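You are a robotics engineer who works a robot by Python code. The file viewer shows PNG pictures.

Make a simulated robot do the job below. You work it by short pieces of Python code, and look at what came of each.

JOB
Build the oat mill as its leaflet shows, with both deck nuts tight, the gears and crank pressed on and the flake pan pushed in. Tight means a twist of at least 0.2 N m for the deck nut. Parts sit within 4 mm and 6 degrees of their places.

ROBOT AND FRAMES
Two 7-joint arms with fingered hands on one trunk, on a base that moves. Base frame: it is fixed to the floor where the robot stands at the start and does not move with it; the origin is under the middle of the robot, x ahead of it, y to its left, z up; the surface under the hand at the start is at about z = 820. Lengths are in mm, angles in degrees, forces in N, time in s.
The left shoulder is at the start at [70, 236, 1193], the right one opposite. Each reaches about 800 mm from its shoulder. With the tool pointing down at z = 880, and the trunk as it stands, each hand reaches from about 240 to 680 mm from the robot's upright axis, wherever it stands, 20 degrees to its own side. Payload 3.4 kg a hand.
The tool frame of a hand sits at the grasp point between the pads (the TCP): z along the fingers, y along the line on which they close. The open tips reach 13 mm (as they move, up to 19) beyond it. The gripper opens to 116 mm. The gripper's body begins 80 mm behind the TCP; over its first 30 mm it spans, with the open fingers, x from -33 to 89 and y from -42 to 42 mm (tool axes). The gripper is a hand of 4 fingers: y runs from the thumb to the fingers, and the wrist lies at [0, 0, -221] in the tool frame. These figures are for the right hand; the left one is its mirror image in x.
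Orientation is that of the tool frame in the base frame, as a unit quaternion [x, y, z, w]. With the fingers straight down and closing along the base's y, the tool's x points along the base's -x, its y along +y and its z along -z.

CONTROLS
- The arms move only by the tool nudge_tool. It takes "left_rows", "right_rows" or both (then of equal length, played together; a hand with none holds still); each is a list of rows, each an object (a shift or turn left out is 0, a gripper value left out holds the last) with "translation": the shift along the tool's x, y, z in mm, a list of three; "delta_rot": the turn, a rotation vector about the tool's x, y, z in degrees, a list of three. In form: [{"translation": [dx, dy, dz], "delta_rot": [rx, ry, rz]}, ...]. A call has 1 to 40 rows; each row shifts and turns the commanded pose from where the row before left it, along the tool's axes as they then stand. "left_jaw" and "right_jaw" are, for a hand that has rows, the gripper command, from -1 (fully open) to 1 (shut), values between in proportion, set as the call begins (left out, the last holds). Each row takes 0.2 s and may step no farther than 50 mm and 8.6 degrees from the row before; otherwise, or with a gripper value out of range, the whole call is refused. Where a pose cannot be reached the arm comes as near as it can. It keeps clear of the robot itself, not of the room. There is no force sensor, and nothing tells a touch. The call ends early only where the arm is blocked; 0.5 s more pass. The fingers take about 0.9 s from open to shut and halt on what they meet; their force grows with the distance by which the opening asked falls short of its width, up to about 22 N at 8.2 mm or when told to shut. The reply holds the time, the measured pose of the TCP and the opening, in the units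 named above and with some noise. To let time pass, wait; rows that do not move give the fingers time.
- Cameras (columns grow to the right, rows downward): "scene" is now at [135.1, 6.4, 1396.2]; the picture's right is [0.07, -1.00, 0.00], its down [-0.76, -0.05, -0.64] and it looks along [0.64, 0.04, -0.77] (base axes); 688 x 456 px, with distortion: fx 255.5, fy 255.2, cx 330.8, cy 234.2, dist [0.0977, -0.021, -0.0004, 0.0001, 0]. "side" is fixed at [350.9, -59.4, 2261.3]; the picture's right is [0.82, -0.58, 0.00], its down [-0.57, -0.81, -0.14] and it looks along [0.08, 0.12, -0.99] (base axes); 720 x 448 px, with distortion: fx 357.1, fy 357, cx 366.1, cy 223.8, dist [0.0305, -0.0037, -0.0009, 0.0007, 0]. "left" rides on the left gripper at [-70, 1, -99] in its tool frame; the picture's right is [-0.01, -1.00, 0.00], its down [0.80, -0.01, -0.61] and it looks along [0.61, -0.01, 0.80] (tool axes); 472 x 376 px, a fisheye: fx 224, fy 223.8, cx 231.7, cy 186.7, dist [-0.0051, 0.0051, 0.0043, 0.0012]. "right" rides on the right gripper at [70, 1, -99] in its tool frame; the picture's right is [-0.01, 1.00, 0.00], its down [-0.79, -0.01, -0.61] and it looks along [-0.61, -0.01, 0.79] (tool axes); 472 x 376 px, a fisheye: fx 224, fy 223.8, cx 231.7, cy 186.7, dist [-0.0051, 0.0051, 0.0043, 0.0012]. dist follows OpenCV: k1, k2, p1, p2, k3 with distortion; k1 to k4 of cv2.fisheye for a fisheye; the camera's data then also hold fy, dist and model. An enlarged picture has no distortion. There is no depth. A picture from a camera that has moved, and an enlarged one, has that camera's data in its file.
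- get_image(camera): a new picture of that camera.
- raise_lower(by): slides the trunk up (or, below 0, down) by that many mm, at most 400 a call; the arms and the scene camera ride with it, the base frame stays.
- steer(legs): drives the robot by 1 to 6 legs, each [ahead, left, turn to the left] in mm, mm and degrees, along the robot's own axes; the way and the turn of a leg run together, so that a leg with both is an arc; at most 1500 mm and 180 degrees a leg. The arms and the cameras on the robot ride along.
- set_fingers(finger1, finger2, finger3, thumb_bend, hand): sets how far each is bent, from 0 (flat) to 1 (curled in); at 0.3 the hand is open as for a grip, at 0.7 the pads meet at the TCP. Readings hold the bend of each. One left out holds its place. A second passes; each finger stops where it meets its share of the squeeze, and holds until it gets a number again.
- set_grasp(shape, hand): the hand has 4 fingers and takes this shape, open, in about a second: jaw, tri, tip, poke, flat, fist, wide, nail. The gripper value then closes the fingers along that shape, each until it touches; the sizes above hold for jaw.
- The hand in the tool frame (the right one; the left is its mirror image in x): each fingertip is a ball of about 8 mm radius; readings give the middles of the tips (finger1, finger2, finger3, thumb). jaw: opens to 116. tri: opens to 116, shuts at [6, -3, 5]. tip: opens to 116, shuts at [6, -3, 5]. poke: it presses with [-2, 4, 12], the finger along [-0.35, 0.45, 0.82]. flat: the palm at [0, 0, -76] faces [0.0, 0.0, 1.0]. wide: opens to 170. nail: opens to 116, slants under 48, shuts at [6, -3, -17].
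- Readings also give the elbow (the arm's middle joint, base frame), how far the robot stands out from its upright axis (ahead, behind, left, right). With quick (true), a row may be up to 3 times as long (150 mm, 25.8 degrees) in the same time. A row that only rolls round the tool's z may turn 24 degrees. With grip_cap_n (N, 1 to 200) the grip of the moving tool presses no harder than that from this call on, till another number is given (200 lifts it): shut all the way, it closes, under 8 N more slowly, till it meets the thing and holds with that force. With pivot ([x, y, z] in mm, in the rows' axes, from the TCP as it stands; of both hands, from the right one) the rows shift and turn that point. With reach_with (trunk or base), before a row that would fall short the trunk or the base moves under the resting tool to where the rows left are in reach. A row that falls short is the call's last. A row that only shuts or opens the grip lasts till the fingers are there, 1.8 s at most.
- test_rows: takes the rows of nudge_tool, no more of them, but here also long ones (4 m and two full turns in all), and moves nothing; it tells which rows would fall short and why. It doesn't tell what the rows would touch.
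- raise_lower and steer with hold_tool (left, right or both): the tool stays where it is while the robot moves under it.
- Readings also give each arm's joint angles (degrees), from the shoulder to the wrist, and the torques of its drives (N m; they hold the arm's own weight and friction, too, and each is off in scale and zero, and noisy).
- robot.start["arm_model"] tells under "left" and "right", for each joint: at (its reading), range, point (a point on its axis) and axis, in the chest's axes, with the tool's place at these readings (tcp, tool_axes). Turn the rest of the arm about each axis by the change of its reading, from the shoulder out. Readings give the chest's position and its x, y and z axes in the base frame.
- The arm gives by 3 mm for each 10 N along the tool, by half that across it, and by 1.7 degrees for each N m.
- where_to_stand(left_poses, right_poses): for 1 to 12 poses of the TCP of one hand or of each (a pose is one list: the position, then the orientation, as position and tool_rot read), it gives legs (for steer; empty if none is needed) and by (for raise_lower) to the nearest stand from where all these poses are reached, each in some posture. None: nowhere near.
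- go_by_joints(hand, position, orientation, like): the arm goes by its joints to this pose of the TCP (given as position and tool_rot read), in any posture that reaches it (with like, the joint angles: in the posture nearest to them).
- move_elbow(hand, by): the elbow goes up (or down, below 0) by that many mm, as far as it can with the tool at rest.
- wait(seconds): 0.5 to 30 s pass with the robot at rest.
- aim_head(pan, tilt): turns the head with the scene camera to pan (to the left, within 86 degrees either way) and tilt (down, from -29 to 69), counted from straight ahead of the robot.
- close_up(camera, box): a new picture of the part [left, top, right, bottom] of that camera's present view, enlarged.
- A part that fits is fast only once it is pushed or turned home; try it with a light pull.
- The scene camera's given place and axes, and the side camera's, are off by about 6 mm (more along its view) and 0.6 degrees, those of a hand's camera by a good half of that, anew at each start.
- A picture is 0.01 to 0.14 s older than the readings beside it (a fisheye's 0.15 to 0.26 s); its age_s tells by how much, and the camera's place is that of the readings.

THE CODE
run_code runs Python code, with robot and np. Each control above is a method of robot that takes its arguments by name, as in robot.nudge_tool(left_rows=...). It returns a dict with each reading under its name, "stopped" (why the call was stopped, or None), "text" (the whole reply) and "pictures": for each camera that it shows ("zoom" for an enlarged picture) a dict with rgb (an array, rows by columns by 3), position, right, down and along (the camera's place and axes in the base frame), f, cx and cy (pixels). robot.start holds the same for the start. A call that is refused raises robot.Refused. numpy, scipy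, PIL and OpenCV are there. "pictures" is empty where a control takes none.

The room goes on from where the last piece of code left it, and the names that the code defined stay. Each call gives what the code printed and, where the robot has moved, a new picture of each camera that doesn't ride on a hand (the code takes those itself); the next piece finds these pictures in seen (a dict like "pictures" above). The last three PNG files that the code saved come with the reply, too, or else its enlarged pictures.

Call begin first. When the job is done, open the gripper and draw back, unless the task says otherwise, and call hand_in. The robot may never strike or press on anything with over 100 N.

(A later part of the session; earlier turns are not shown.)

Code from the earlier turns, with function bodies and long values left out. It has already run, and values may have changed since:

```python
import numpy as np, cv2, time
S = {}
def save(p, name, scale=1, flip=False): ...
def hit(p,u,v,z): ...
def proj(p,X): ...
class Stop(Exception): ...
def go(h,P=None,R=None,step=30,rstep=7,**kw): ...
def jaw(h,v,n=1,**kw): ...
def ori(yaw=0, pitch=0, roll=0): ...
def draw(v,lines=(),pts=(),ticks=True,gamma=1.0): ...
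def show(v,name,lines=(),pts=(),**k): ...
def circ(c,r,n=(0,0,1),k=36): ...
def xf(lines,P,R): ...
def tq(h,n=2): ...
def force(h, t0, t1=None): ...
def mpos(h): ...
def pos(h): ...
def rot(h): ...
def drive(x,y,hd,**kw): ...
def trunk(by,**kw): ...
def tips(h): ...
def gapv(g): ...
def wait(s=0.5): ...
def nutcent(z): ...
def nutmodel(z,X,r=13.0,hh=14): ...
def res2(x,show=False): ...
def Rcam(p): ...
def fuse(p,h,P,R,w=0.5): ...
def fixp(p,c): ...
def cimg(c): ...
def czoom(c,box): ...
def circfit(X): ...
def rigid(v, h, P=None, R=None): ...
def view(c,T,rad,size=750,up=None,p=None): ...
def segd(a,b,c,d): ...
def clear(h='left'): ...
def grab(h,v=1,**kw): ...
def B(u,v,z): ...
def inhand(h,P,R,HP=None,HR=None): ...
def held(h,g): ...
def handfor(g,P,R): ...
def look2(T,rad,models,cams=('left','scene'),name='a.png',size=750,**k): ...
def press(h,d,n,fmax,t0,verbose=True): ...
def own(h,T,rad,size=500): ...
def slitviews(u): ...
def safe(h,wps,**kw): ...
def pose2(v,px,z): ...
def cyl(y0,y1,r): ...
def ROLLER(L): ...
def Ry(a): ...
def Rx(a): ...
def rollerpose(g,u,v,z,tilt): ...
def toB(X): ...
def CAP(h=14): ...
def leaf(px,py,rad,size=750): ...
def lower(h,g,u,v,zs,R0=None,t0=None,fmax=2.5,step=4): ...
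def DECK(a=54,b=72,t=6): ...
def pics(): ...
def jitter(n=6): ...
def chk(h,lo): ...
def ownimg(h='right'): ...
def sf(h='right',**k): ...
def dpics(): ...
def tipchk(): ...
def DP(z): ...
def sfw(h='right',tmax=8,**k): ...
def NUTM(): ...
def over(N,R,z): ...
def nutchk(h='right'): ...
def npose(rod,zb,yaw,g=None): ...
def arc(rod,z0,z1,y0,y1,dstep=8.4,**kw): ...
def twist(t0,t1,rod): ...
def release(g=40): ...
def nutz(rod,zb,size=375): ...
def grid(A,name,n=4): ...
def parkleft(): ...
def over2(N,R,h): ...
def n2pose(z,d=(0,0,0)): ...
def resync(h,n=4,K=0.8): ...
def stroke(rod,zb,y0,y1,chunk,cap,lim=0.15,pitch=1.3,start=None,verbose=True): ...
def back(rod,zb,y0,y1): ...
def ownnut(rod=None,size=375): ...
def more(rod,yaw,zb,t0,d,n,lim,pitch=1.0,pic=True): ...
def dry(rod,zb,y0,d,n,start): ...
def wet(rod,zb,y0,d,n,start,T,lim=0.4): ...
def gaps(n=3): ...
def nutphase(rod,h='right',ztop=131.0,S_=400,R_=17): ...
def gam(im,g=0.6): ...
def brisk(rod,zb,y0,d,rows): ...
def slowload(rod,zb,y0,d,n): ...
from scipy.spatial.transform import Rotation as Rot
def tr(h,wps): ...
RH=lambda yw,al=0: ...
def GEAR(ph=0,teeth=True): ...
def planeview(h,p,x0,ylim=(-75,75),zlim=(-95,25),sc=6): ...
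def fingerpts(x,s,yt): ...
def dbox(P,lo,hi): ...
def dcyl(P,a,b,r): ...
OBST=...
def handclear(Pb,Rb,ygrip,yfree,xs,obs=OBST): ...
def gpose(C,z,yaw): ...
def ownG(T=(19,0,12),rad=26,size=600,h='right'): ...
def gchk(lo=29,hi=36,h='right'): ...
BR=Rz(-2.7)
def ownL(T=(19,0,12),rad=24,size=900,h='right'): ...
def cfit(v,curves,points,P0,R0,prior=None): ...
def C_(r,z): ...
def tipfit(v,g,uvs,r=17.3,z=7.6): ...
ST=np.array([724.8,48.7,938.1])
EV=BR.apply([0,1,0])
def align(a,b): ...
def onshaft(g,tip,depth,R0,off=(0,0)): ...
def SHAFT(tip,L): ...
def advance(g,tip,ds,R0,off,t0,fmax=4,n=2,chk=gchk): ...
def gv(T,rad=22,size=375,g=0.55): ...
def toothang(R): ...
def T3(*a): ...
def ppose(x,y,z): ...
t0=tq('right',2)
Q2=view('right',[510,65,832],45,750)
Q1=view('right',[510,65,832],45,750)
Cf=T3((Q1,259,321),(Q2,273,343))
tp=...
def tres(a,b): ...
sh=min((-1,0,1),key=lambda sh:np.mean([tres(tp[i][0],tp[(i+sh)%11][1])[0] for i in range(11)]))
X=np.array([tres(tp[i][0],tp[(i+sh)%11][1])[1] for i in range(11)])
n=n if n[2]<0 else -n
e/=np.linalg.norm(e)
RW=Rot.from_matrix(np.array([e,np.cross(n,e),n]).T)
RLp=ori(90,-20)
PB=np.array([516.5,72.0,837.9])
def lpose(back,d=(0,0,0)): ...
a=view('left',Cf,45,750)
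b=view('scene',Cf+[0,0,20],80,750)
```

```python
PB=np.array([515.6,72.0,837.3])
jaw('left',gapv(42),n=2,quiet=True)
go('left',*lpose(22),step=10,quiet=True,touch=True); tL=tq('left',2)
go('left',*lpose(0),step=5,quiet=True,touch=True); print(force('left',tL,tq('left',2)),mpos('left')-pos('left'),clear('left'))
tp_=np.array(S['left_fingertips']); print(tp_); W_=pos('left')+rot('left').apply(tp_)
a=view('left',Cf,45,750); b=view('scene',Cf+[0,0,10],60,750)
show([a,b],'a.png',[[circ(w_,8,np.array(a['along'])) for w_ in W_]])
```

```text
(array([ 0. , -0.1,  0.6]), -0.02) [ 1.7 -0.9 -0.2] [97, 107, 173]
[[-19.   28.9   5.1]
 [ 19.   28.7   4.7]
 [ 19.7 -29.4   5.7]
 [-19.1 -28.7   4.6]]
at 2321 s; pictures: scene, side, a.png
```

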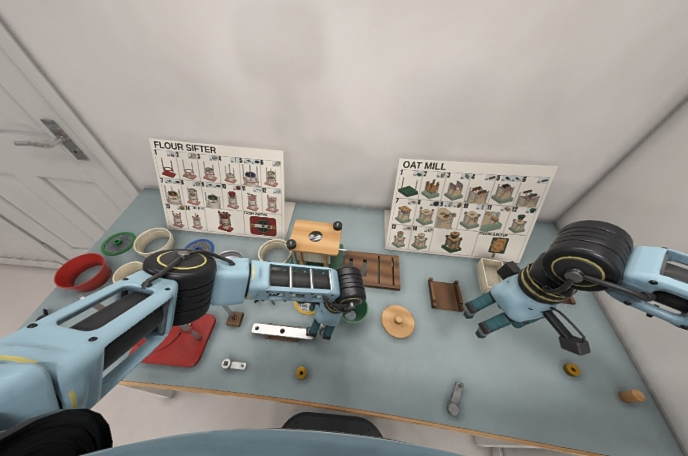

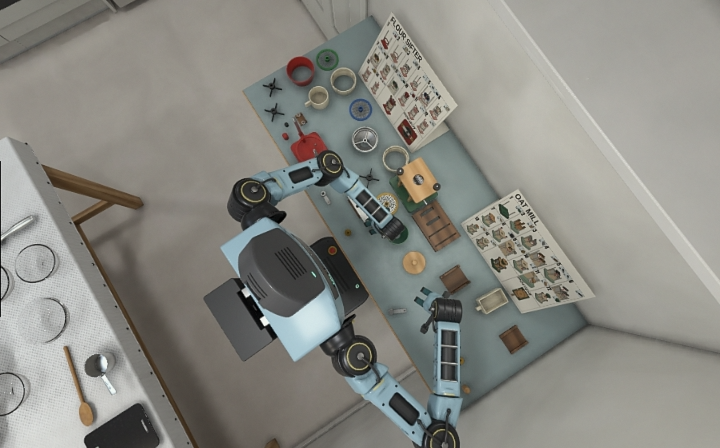

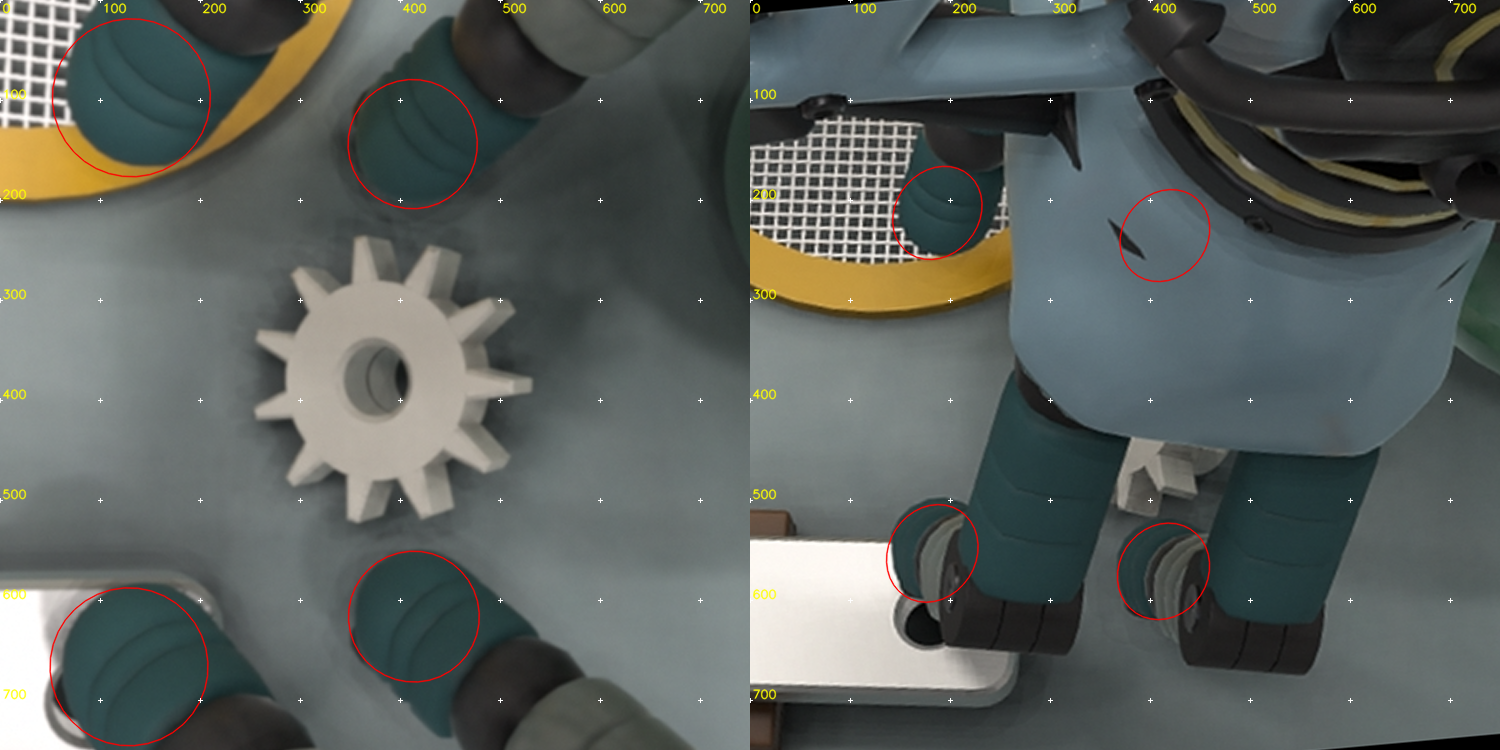

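```python
grab('left',grip_cap_n=12); a=view('left',Cf,45,500)
go('left',*lpose(10),step=3,quiet=True,touch=True); print(S['left_fingertips']); b=view('left',Cf+[0,0,10],45,500)
go('left',*lpose(30),step=6,quiet=True,touch=True); print(S['left_fingertips']); c=view('left',Cf+[0,0,30],45,500)
show([a,b,c],'a.png',[])
```

```text
gap 6.5 [[-19.5, 5.7, 5.0], [19.4, 20.1, 3.7], [19.3, -22.2, 3.9], [-19.7, -5.2, 3.6]] meas-p [ 1.7 -0.9 -0.2]
[[-19.5, 5.7, 5.0], [19.4, 20.1, 3.7], [19.3, -22.2, 3.9], [-19.7, -5.2, 3.6]]
[[-19.5, 5.7, 5.0], [19.4, 20.1, 3.7], [19.3, -22.2, 3.9], [-19.7, -5.2, 3.6]]
at 2331 s; pictures: scene, side, a.png
```

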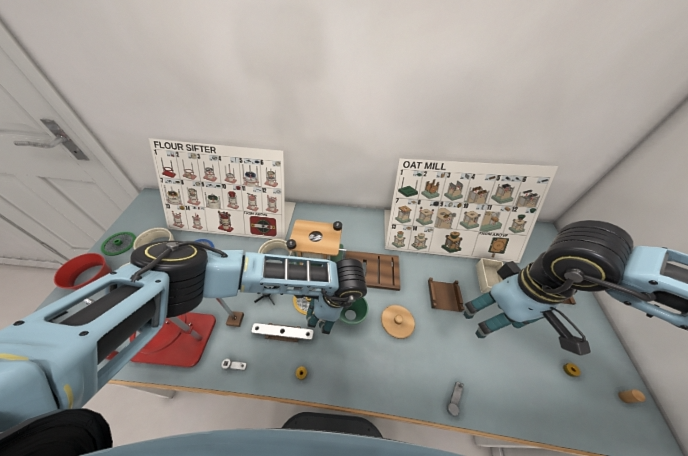

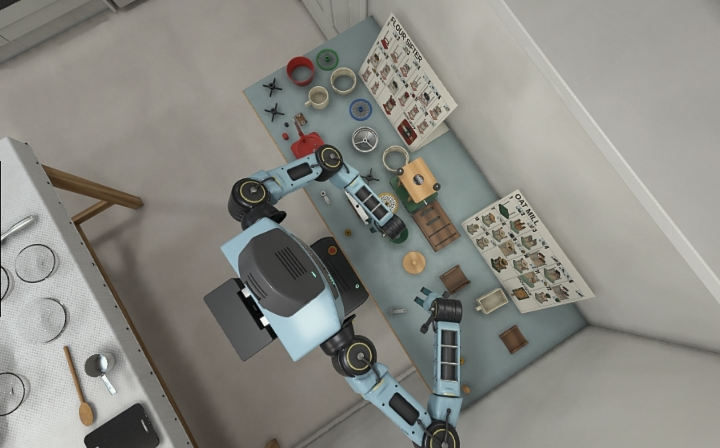

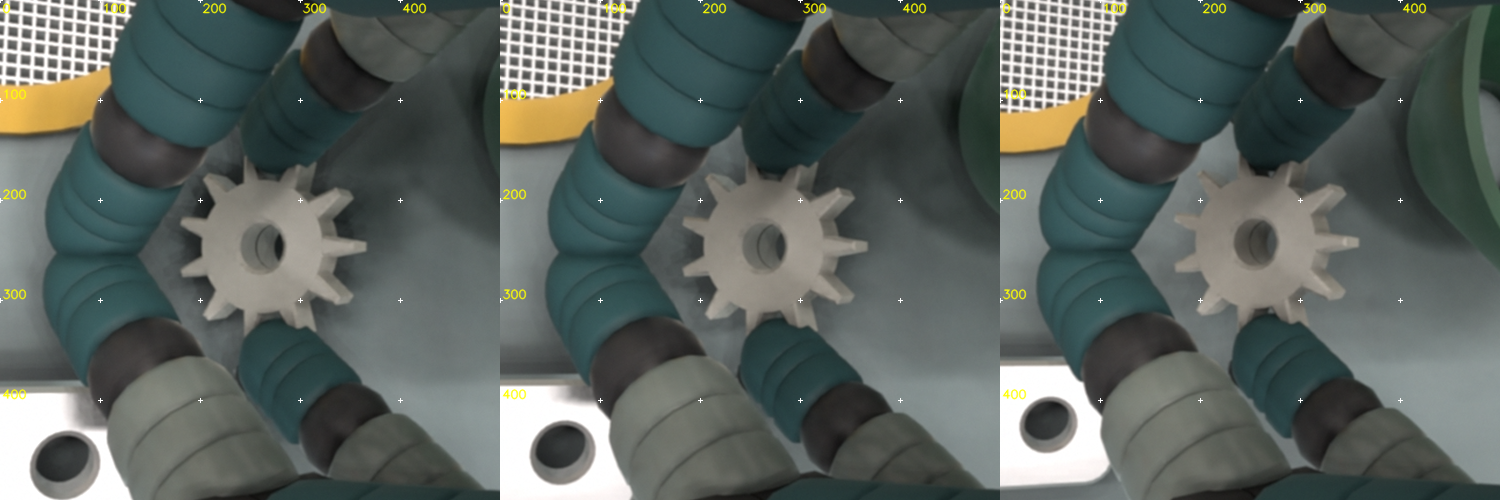

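```python
def lchk(lo=38,hi=48):
    t=np.array(S['left_fingertips']); d=t[1,1]-t[2,1]
    if not lo<d<hi: raise Stop('left part lost? %s'%t)
    return round(d,1)
gL=inhand('left',Cf+[-0.9,0,-0.7],RW,*lpose(0))
safe('right',[([480,-380,1000],ori(10))],quiet=True)
safe('left',[lpose(85)],step=10,quiet=True); print(lchk())
safe('left',[([530,-20,925],ori(90,0))],step=12,rstep=3,quiet=True); print(lchk()); a=view('left',held('left',gL)[0],40,500)
safe('left',[([545,-140,935],ori(88,25))],step=12,rstep=3,quiet=True); print(lchk(),clear('left'),S['left_joint angles']); b=view('left',held('left',gL)[0],40,500)
print(held('left',gL)[0],held('left',gL)[1].apply([0,0,1]).round(2).tolist())
show([a,b],'a.png',[])
```

```text
42.3
42.3
42.3 [128, 138, 332] [52.8, -0.9, -84.0, 70.8, -117.6, 60.1, 66.9]
[ 544.9 -154.2  935.1] [-0.01, -1.0, -0.0]
at 2343 s; pictures: scene, side, a.png
```

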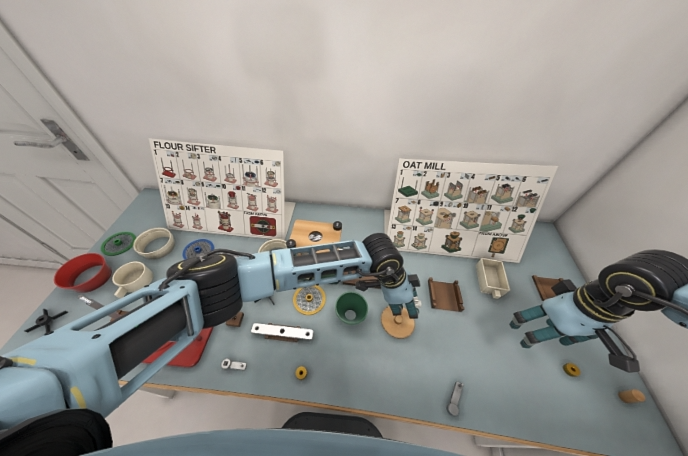

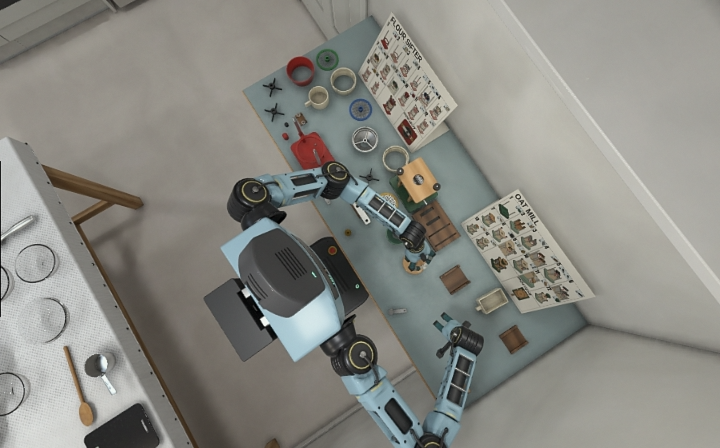

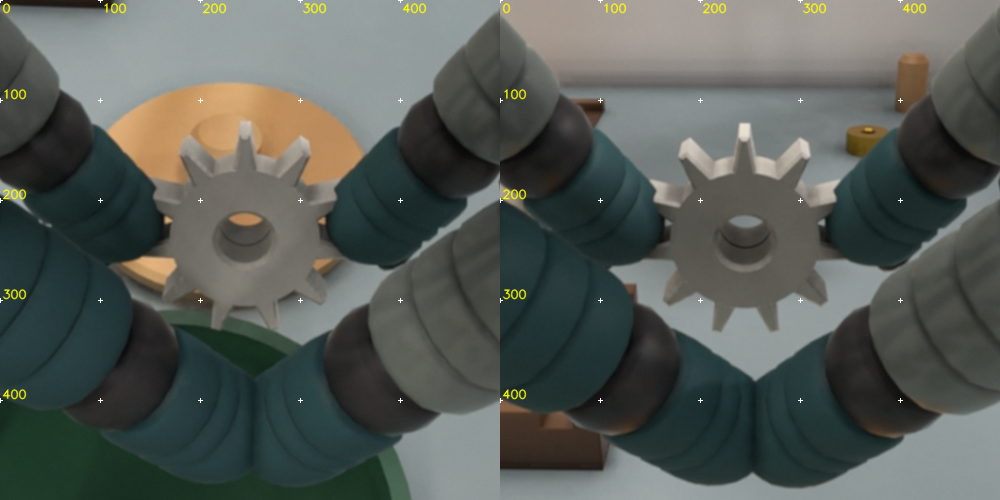

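```python
safe('left',[([545,-165,1005],ori(88,25))],step=12,quiet=True)
safe('right',[([480,-400,1000],ori(10))],quiet=True)
drive(322,138,0); trunk(-30); print(lchk(),clear('left'),held('left',gL)[0])
HO=B(15.4,-160,117)
R_=align((rot('left')*gL[1]).apply([0,0,1]),-EV)*rot('left')
safe('left',[(HO-R_.apply(gL[0]),R_)],step=10,quiet=True); print(lchk(),clear('left'),S['left_joint angles'])
jaw('right',gapv(30),n=2,quiet=True)
w=[([670,-250,965],Rx(35)*ori(0)),([700,-170,960],BR*Rx(70)*ori(-10)),(B(4,-255,105),RH(-45)),(B(4,-245,102),RH(-90)),(B(4,-235,102),RH(-126))]
print(tr('right',w)); print(tr('right',w+[(B(4,-180,102),RH(-126)),(B(4,-68,73),RH(-126))]))
```

```text
robot [319.4 139.4  -0. ] None out [462.0, 263.0, 289.0, 574.0]
right p=[ 656.6 -290.5 1000.4] meas-p=[0. 0. 0.] ypr=[ 9.6 -0.3 -0. ] dR=[0. 0. 0.] gap=60.3 j=[62, 96, -88, 117, -100, 66, 104] elbow=[389, -373, 1353]
left p=[ 720.3  -56.1 1006.5] meas-p=[0. 0. 0.] ypr=[87.8 25.   0. ] dR=[0. 0. 0.] gap=6.4 j=[59, -4, -81, 74, -115, 68, 72] elbow=[622, 325, 1212]
chest [321.3, 136.7, 1318.7] None
42.3 [121, 155, 336] [721.5 -71.6 975.4]
42.3 [115, 147, 318] [58.1, 0.0, -80.9, 78.0, -114.6, 67.5, 69.6]
every row is in reach
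every row is in reach
at 2355 s; pictures: scene, side
```

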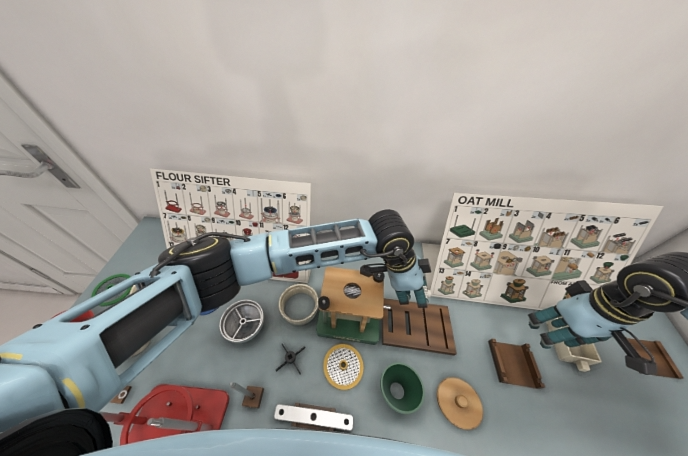

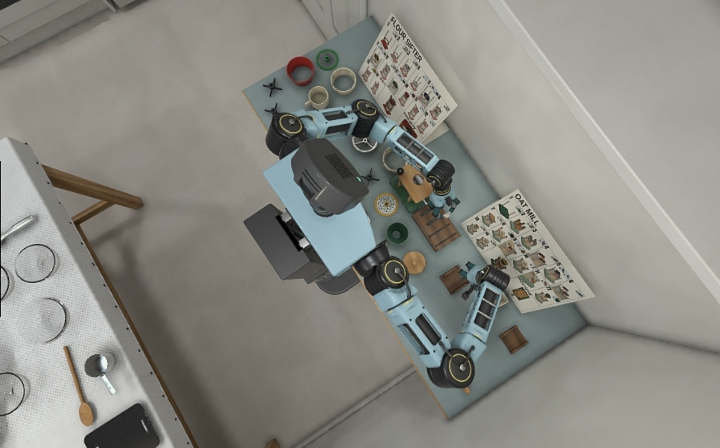

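```python
safe('right',w,step=25,quiet=True); print(S['right_joint angles'],S['right_elbow'])
safe('right',[(B(4,-205,102),RH(-126))],step=12,quiet=True); resync('right'); resync('left'); print(S['right_joint angles'])
Pg,Rg=held('left',gL)
HA=view('right',Pg+Rg.apply([0,0,10]),28,900); HB=view('left',Pg,28,900)
show(HA,'a.png',[xf(GEAR(0),Pg,Rg)]); show(HB,'b.png',[xf(GEAR(0),Pg,Rg)])
```

```text
[49.0, 55.6, -107.2, 54.7, 11.8, 90.7, 161.0] [514.9, -308.2, 1198.2]
[49.6, 57.1, -106.8, 62.8, 11.4, 83.4, 160.5]
at 2370 s; pictures: scene, side, a.png, b.png
```

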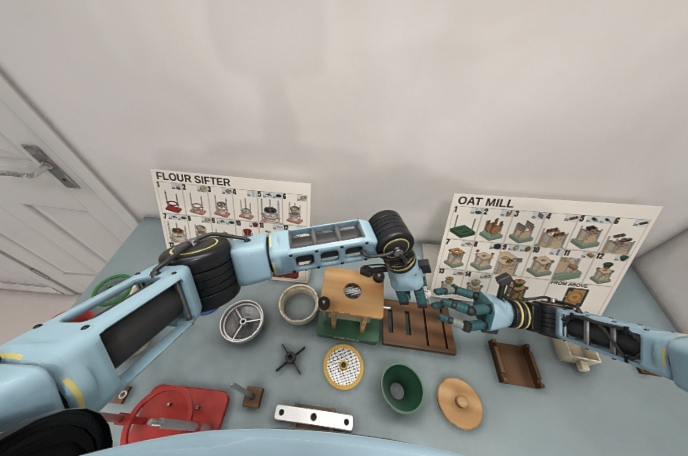

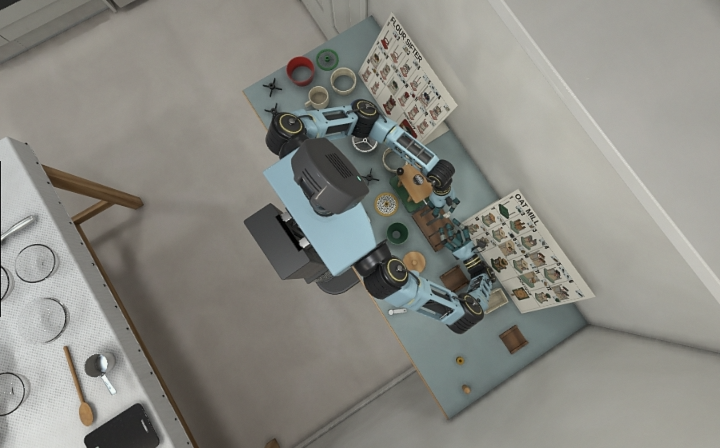

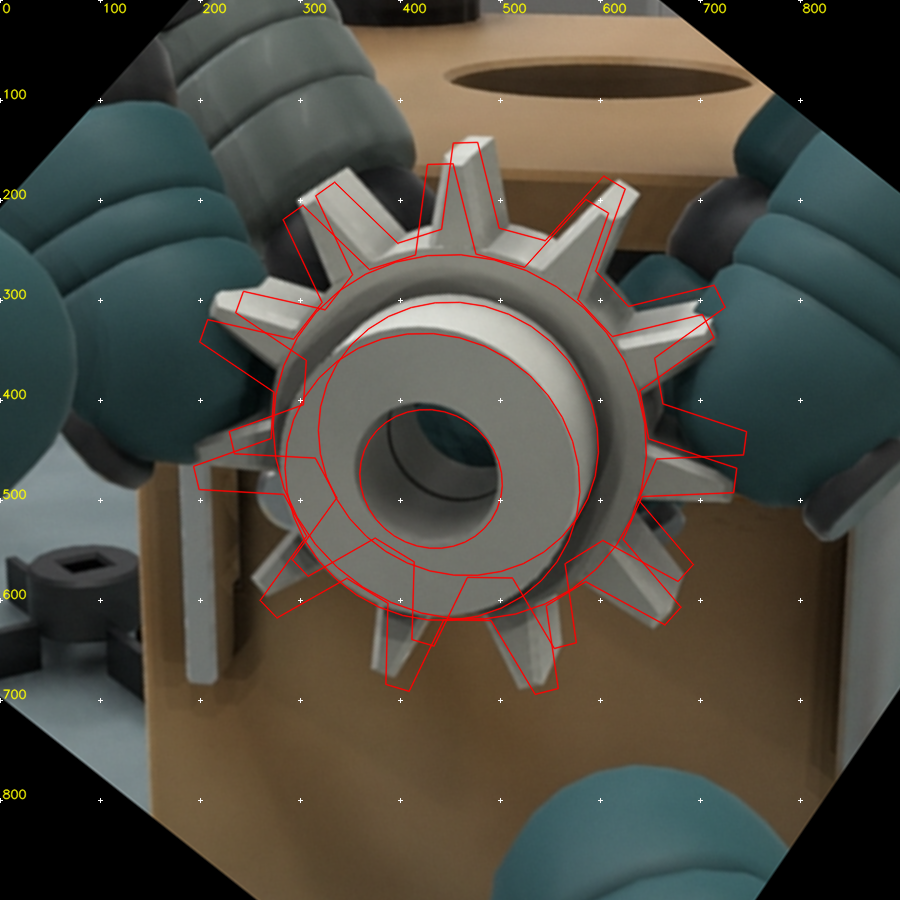

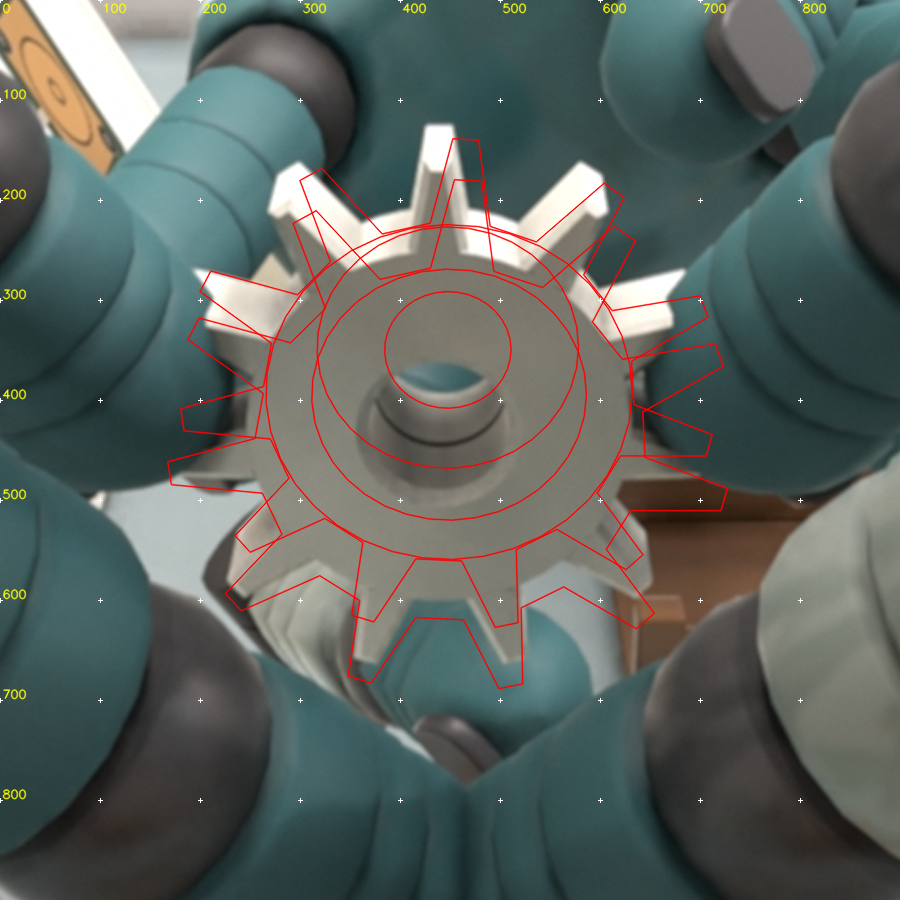

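```python
cur=[(C_(9,16),[(420,327),(432,616),(279,470),(575,478)],HA),(C_(4.35,16),[(424,403),(430,541),(356,470),(497,477)],HA),(C_(9,8),[(445,294)],HA)]
pA=[(a,b,HA) for a,b in tipfit(HA,(Pg,Rg),[(459,153),(712,330),(733,492),(664,620),(531,686),(381,671),(258,588),(198,462),(213,312),(308,197)])]
pB=[(a,b,HB) for a,b in tipfit(HB,(Pg,Rg),[(438,165),(600,208),(674,321),(648,590),(511,663),(365,660),(232,584),(205,321),(277,208)],z=0.4)]
P1,R1=cfit(HA,cur,pA,Pg,Rg); P2,R2=cfit(HB,[],pB+[(np.zeros(3),np.array([437,425.]),HB)],Pg,Rg); P3,R3=cfit(HA,cur,pA+pB,Pg,Rg)
for P_,R_ in((P1,R1),(P2,R2),(P3,R3)): print(toB(P_),BR.inv().apply(R_.apply([0,0,1])).round(3).tolist(),round(toothang(R_)%(360/11),1),'want',round(190.2%(360/11),1))
show([HA,HB],'a.png',[xf(GEAR(0),P3,R3)])
```

```text
rms 2.53 x [ 0.4 -1.9  0.9 -0.1  3.1 -1.2]
rms 6.75 x [ 0.5 -5.  -0.9  6.   3.1 -1.8]
rms 5.68 x [ 0.5 -1.4  0.7  0.1  3.2 -1.9]
[  16.  -160.9  118.5] [-0.019, -1.0, 0.004] 24.8 want 26.6
[  16.2 -164.1  116.7] [-0.032, -0.994, -0.103] 24.7 want 26.6
[  16.1 -160.4  118.3] [-0.032, -0.999, -0.0] 24.7 want 26.6
at 2370 s; pictures: a.png
```

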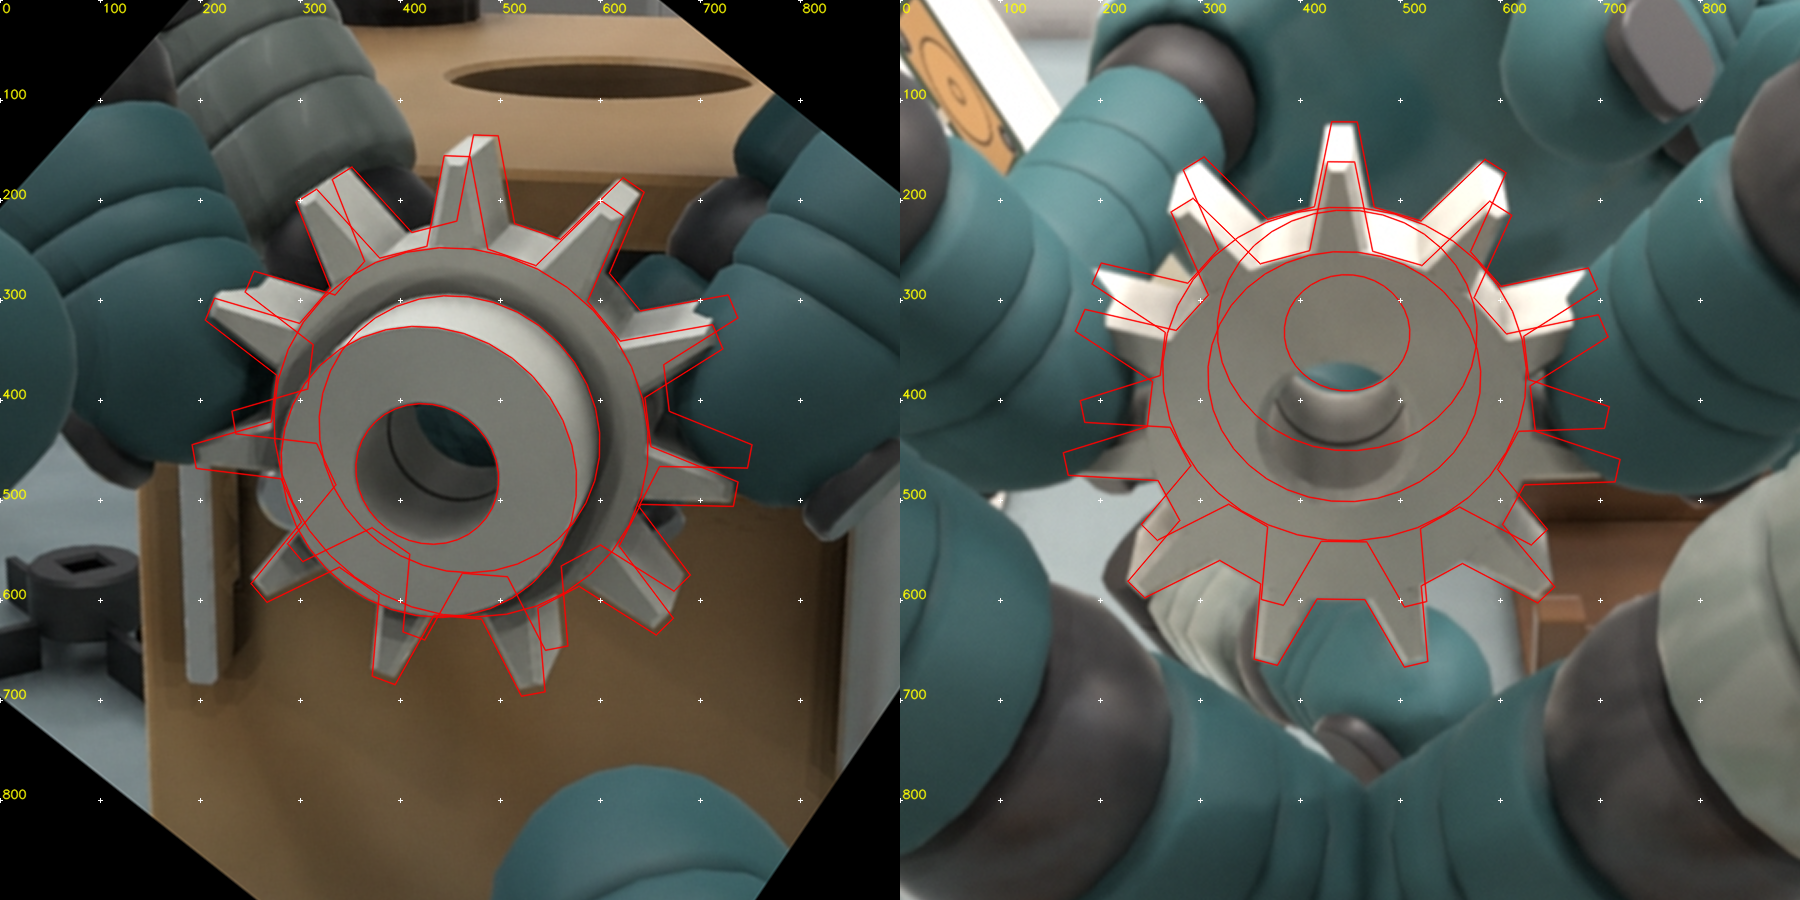

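```python
Pw,Rw=(P1+P3)/2,R1
Rh=align(RH(-130).apply([0,0,-1]),Rw.apply([0,0,1]))*RH(-130)
def hpose(zf,d=(0,0)): return Pw-Rh.apply([19.3+d[0],d[1],zf]),Rh
jaw('right',gapv(21),n=2,quiet=True,grip_cap_n=12)
go('right',*hpose(32),step=6,quiet=True,touch=True); resync('right'); go('right',*hpose(27),step=4,quiet=True,touch=True); t0=tq('right',3)
a=ownG((19,0,19),size=600); b=view('scene',Pw,50,600)
show([a,b],'a.png',[xf(GEAR(0),Pw,Rw)]); print(S['right_fingertips'],S['right_joint angles'])
```

```text
[[19.0, 17.4, 5.0], [-19.2, 17.8, 3.3], [-19.5, -18.6, 5.5], [18.4, -18.6, 4.9]] [51.7, 57.5, -109.6, 67.3, 13.5, 79.1, 162.6]
at 2379 s; pictures: scene, side, a.png
```

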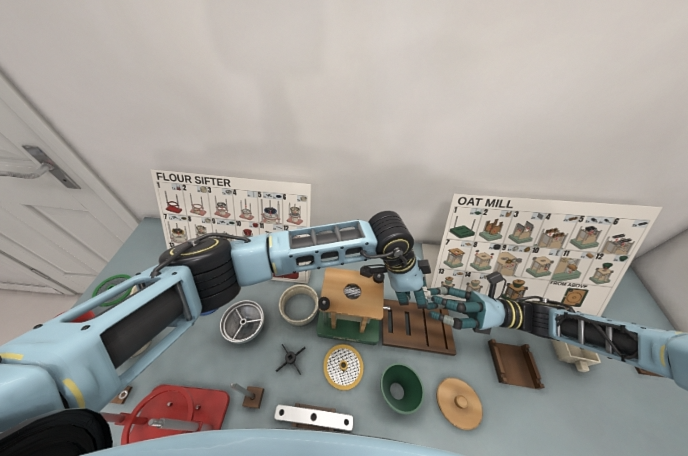

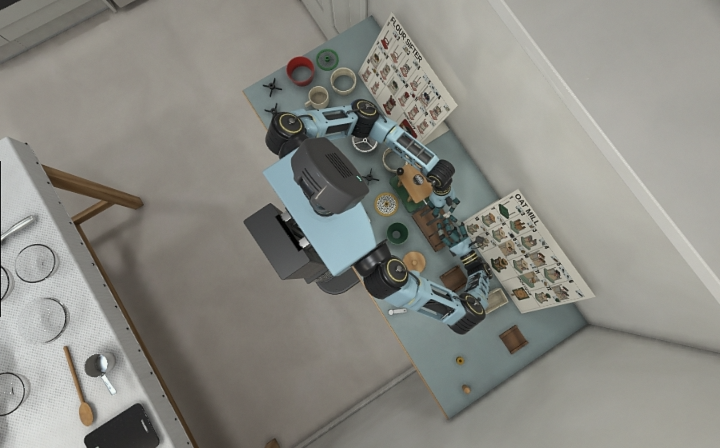

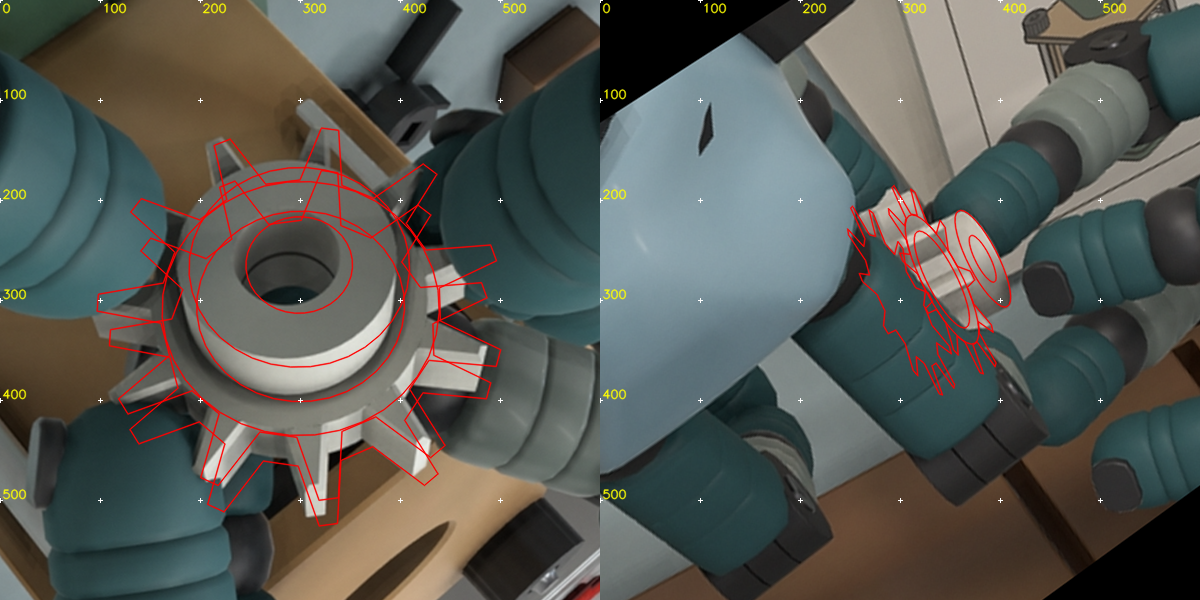

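```python
dd=(-0.2,-1.2); A=[]
for zf in (23,21,19.5,18.5):
    go('right',*hpose(zf,dd),step=3,quiet=True,touch=True); F,tw=force('right',t0,tq('right',2)); print(zf,BR.inv().apply(F),lchk())
    A.append(draw(ownG(size=375)))
    if BR.inv().apply(F)[1]>2.0: break
save(np.hstack(A),'a.png')
show([view('scene',Pw,40,600),view('left',Pw,28,600)],'b.png',[xf(GEAR(0,False),Pw,Rw)])
```

```text
23 [0.1 0.1 0.1] 42.3
21 [0.1 0.2 0. ] 42.3
19.5 [ 0.1  0.3 -0.1] 42.3
18.5 [ 0.   1.3 -0.6] 42.3
at 2390 s; pictures: scene, side, a.png, b.png
```

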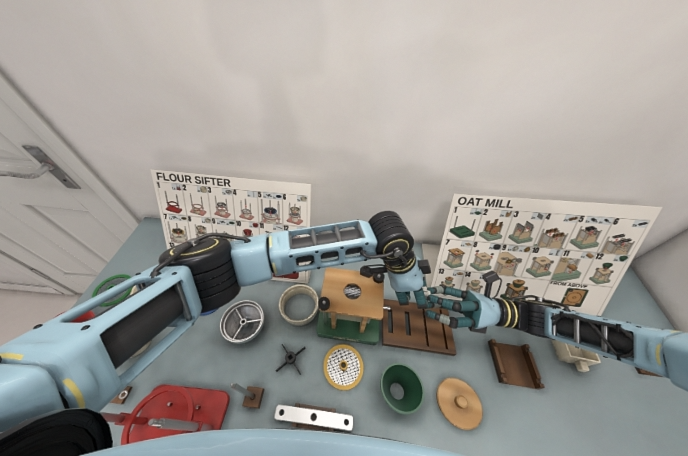

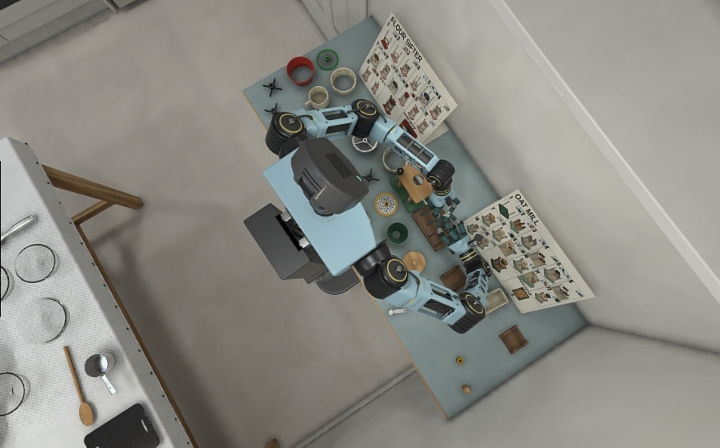

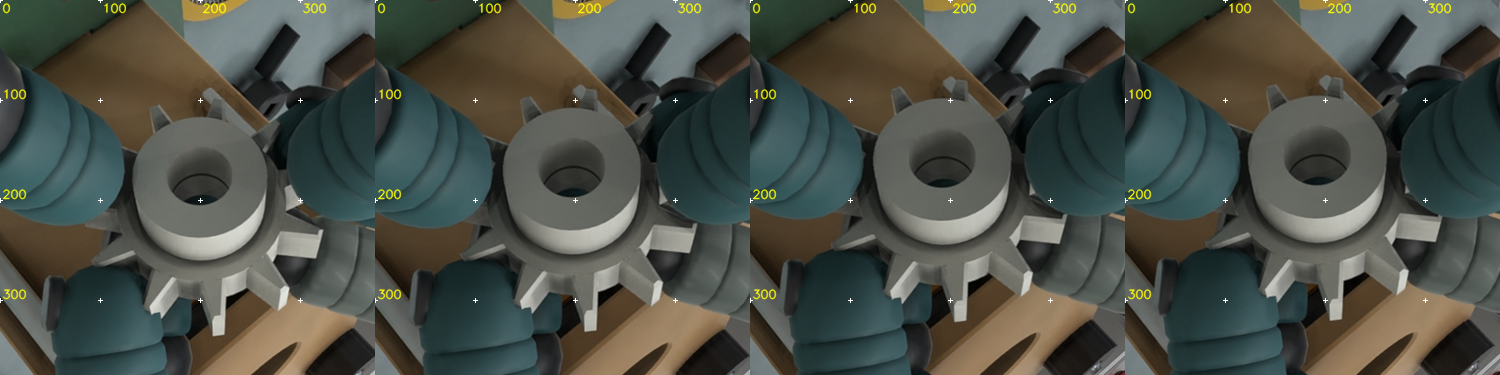

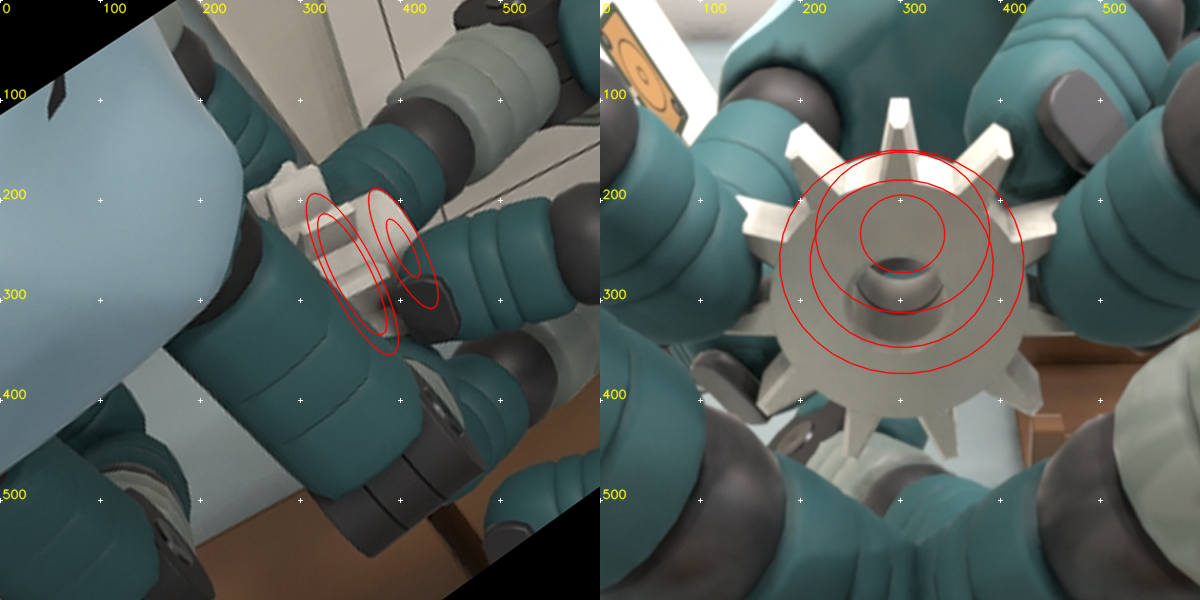

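```python
dd=(0.5,-1.4)
go('right',*hpose(20.5,dd),step=3,quiet=True,touch=True); go('right',*hpose(18.2,dd),step=3,quiet=True,touch=True)
a=ownG(size=500)
jaw('right',gapv(13),n=4,quiet=True,touch=True); wait(0.6); print(S['right_fingertips'],BR.inv().apply(force('right',t0,tq('right',2))[0]),lchk())
b=ownG(size=500); show([a,b],'a.png',[])
```

```text
[[18.7, 16.0, 5.7], [-18.9, 6.5, 1.8], [-18.5, -7.2, 2.6], [18.5, -16.7, 3.0]] [-0.2  2.3 -0.5] 40.9
at 2398 s; pictures: scene, side, a.png
```

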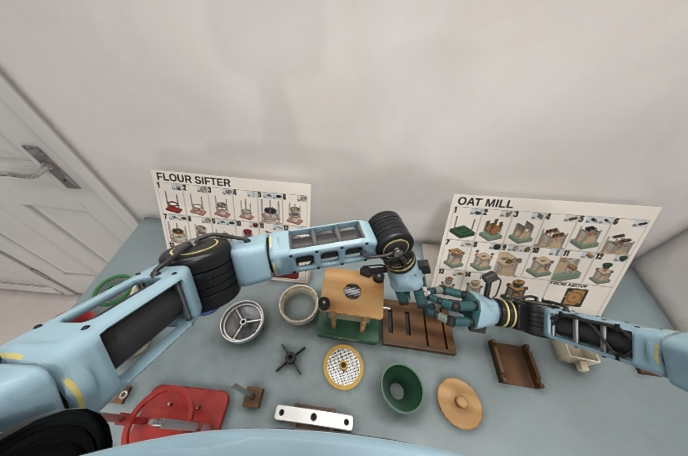

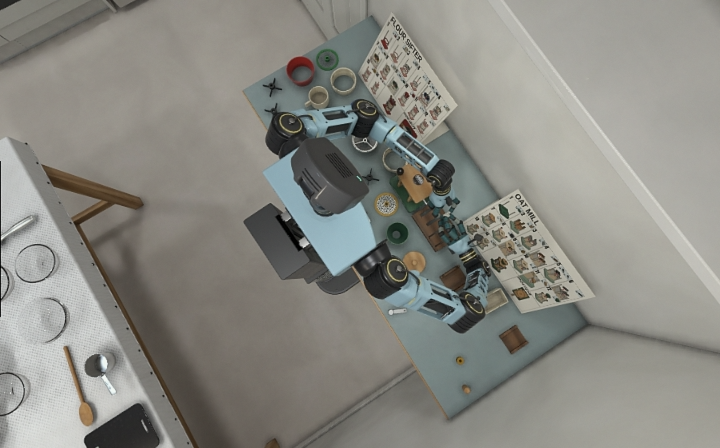

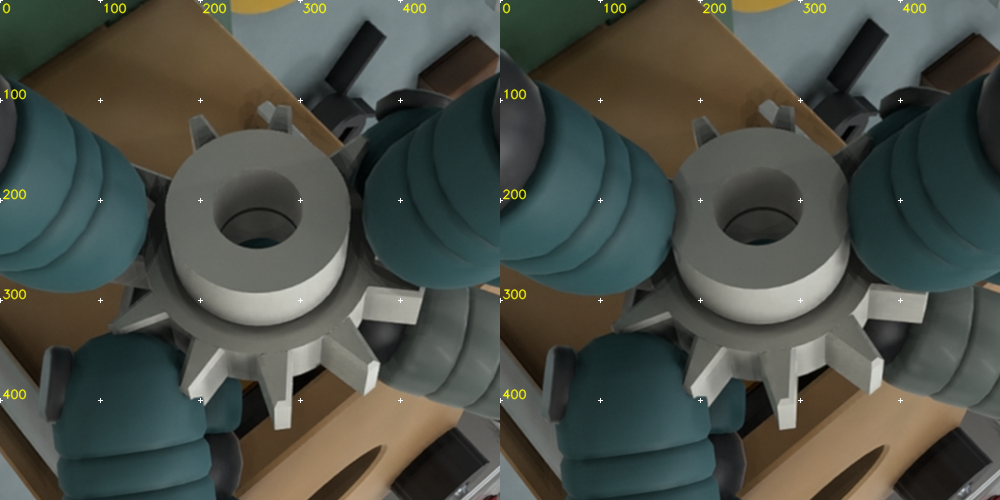

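```python
jaw('left',gapv(52),n=4,quiet=True,touch=True); print(S['left_fingertips'],gchk())
assert lchk(55,80)
go('left',pos('left')+[0,8,8],None,step=4,quiet=True,touch=True)
go('left',pos('left')+[0,10,75],None,step=12,quiet=True,touch=True); print(gchk())
v=ownL(); vr=rigid(v,'right'); show(vr,'a.png',[])
```

```text
[[-18.9, 35.1, 5.5], [18.8, 33.1, 5.1], [19.8, -33.8, 3.8], [-19.0, -33.6, 4.6]] 32.0
33.2
at 2405 s; pictures: scene, side, a.png
```

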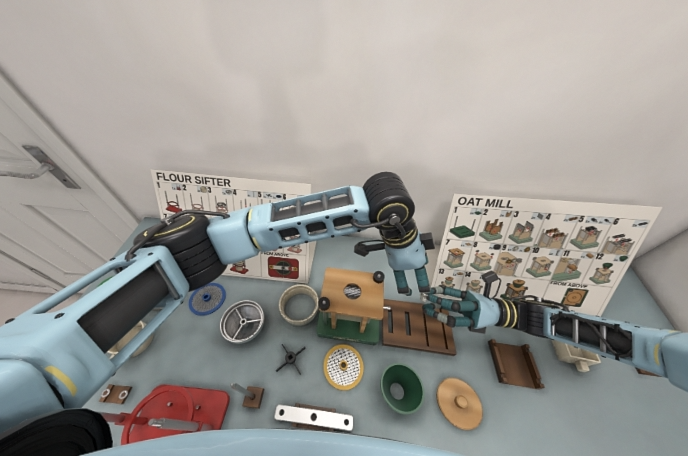

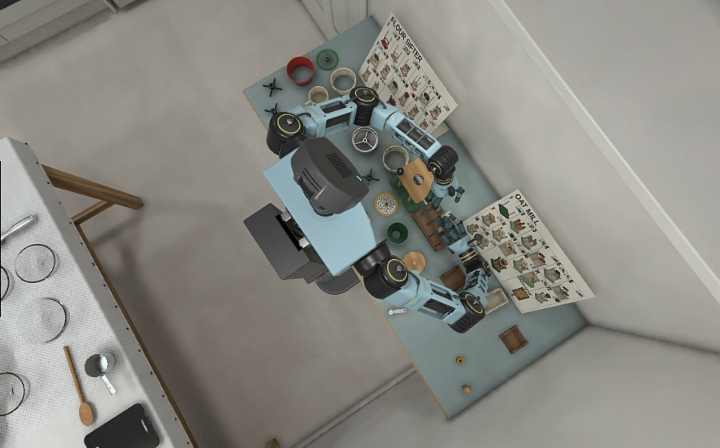

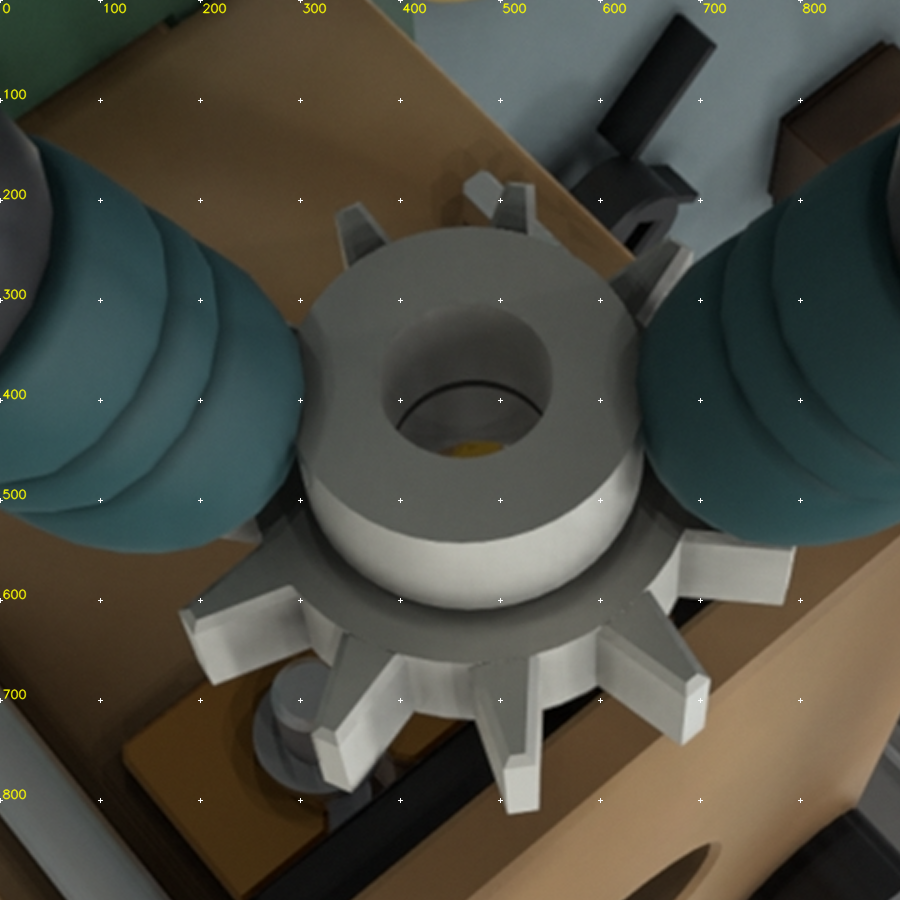

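```python
g0=inhand('right',Pw,Rw); print(g0[0])
cur=[(C_(9,16),[(467,226),(468,542),(350,264),(588,266)]),(C_(4.35,16),[(467,306),(468,457),(382,382),(553,381)]),(C_(4.35,8),[(472,382)]),(C_(4.35,0),[(478,441)]),(C_(9,8),[(470,608)]),(C_(12,8),[(455,662)])]
pts=tipfit(vr,g0,[(520,765),(324,737),(699,683),(186,619),(520,184),(348,206),(682,247)])
gW=cfit(vr,cur,pts,*g0)
print(gW[0],gW[1].apply([0,0,1]).round(3).tolist(),(gW[0]+gW[1].apply([0,0,16])))
show(vr,'a.png',[xf(GEAR(0),*gW)])
o=dict(OBST); o['yhub']=lambda P:dcyl(P,[-15.2,-65.5,88],[-15.2,-49,88],9); o['ydisc']=lambda P:dcyl(P,[-15.2,-57.5,88],[-15.2,-49,88],17.3)
for yw in (-122,-126,-130):
    for d in (6,11):
        P,R=onshaft(gW,ST,d,RH(yw)); c=handclear(toB(P),BR.inv()*R,16.3,6.5,1,o); print(yw,d,{k:v for k,v in c.items() if v<6},round(toothang(R*gW[1])%(360/11),1))
```

```text
[19.8 -1.4 18.2]
rms 2.16 x [-1.1  0.4  1.2  1.6  1.6  0.5]
[18.7 -1.  19.4] [-0.027, 0.027, -0.999] [18.2 -0.6  3.4]
-122 6 {'deck': 3.3, 'rod': 1.9, 'long': 5.0, 'yhub': 2.8, 'ydisc': 2.7} 32.3
-122 11 {'deck': 1.3, 'rod': -1.0, 'long': 5.0, 'yhub': 1.7, 'ydisc': -4.2} 32.3
-126 6 {'deck': 2.2, 'rod': 2.4, 'long': 5.4, 'yhub': 4.1, 'ydisc': 2.7} 28.3
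-126 11 {'deck': 0.1, 'rod': -0.4, 'long': 5.2, 'yhub': 2.9, 'ydisc': -3.3} 28.3
-130 6 {'deck': 1.2, 'rod': 3.0, 'long': 3.8, 'yhub': 5.2, 'ydisc': 2.7} 24.3
-130 11 {'deck': -1.0, 'rod': 0.3, 'long': 3.8, 'yhub': 4.2, 'ydisc': -2.2} 24.3
at 2405 s; pictures: a.png
```

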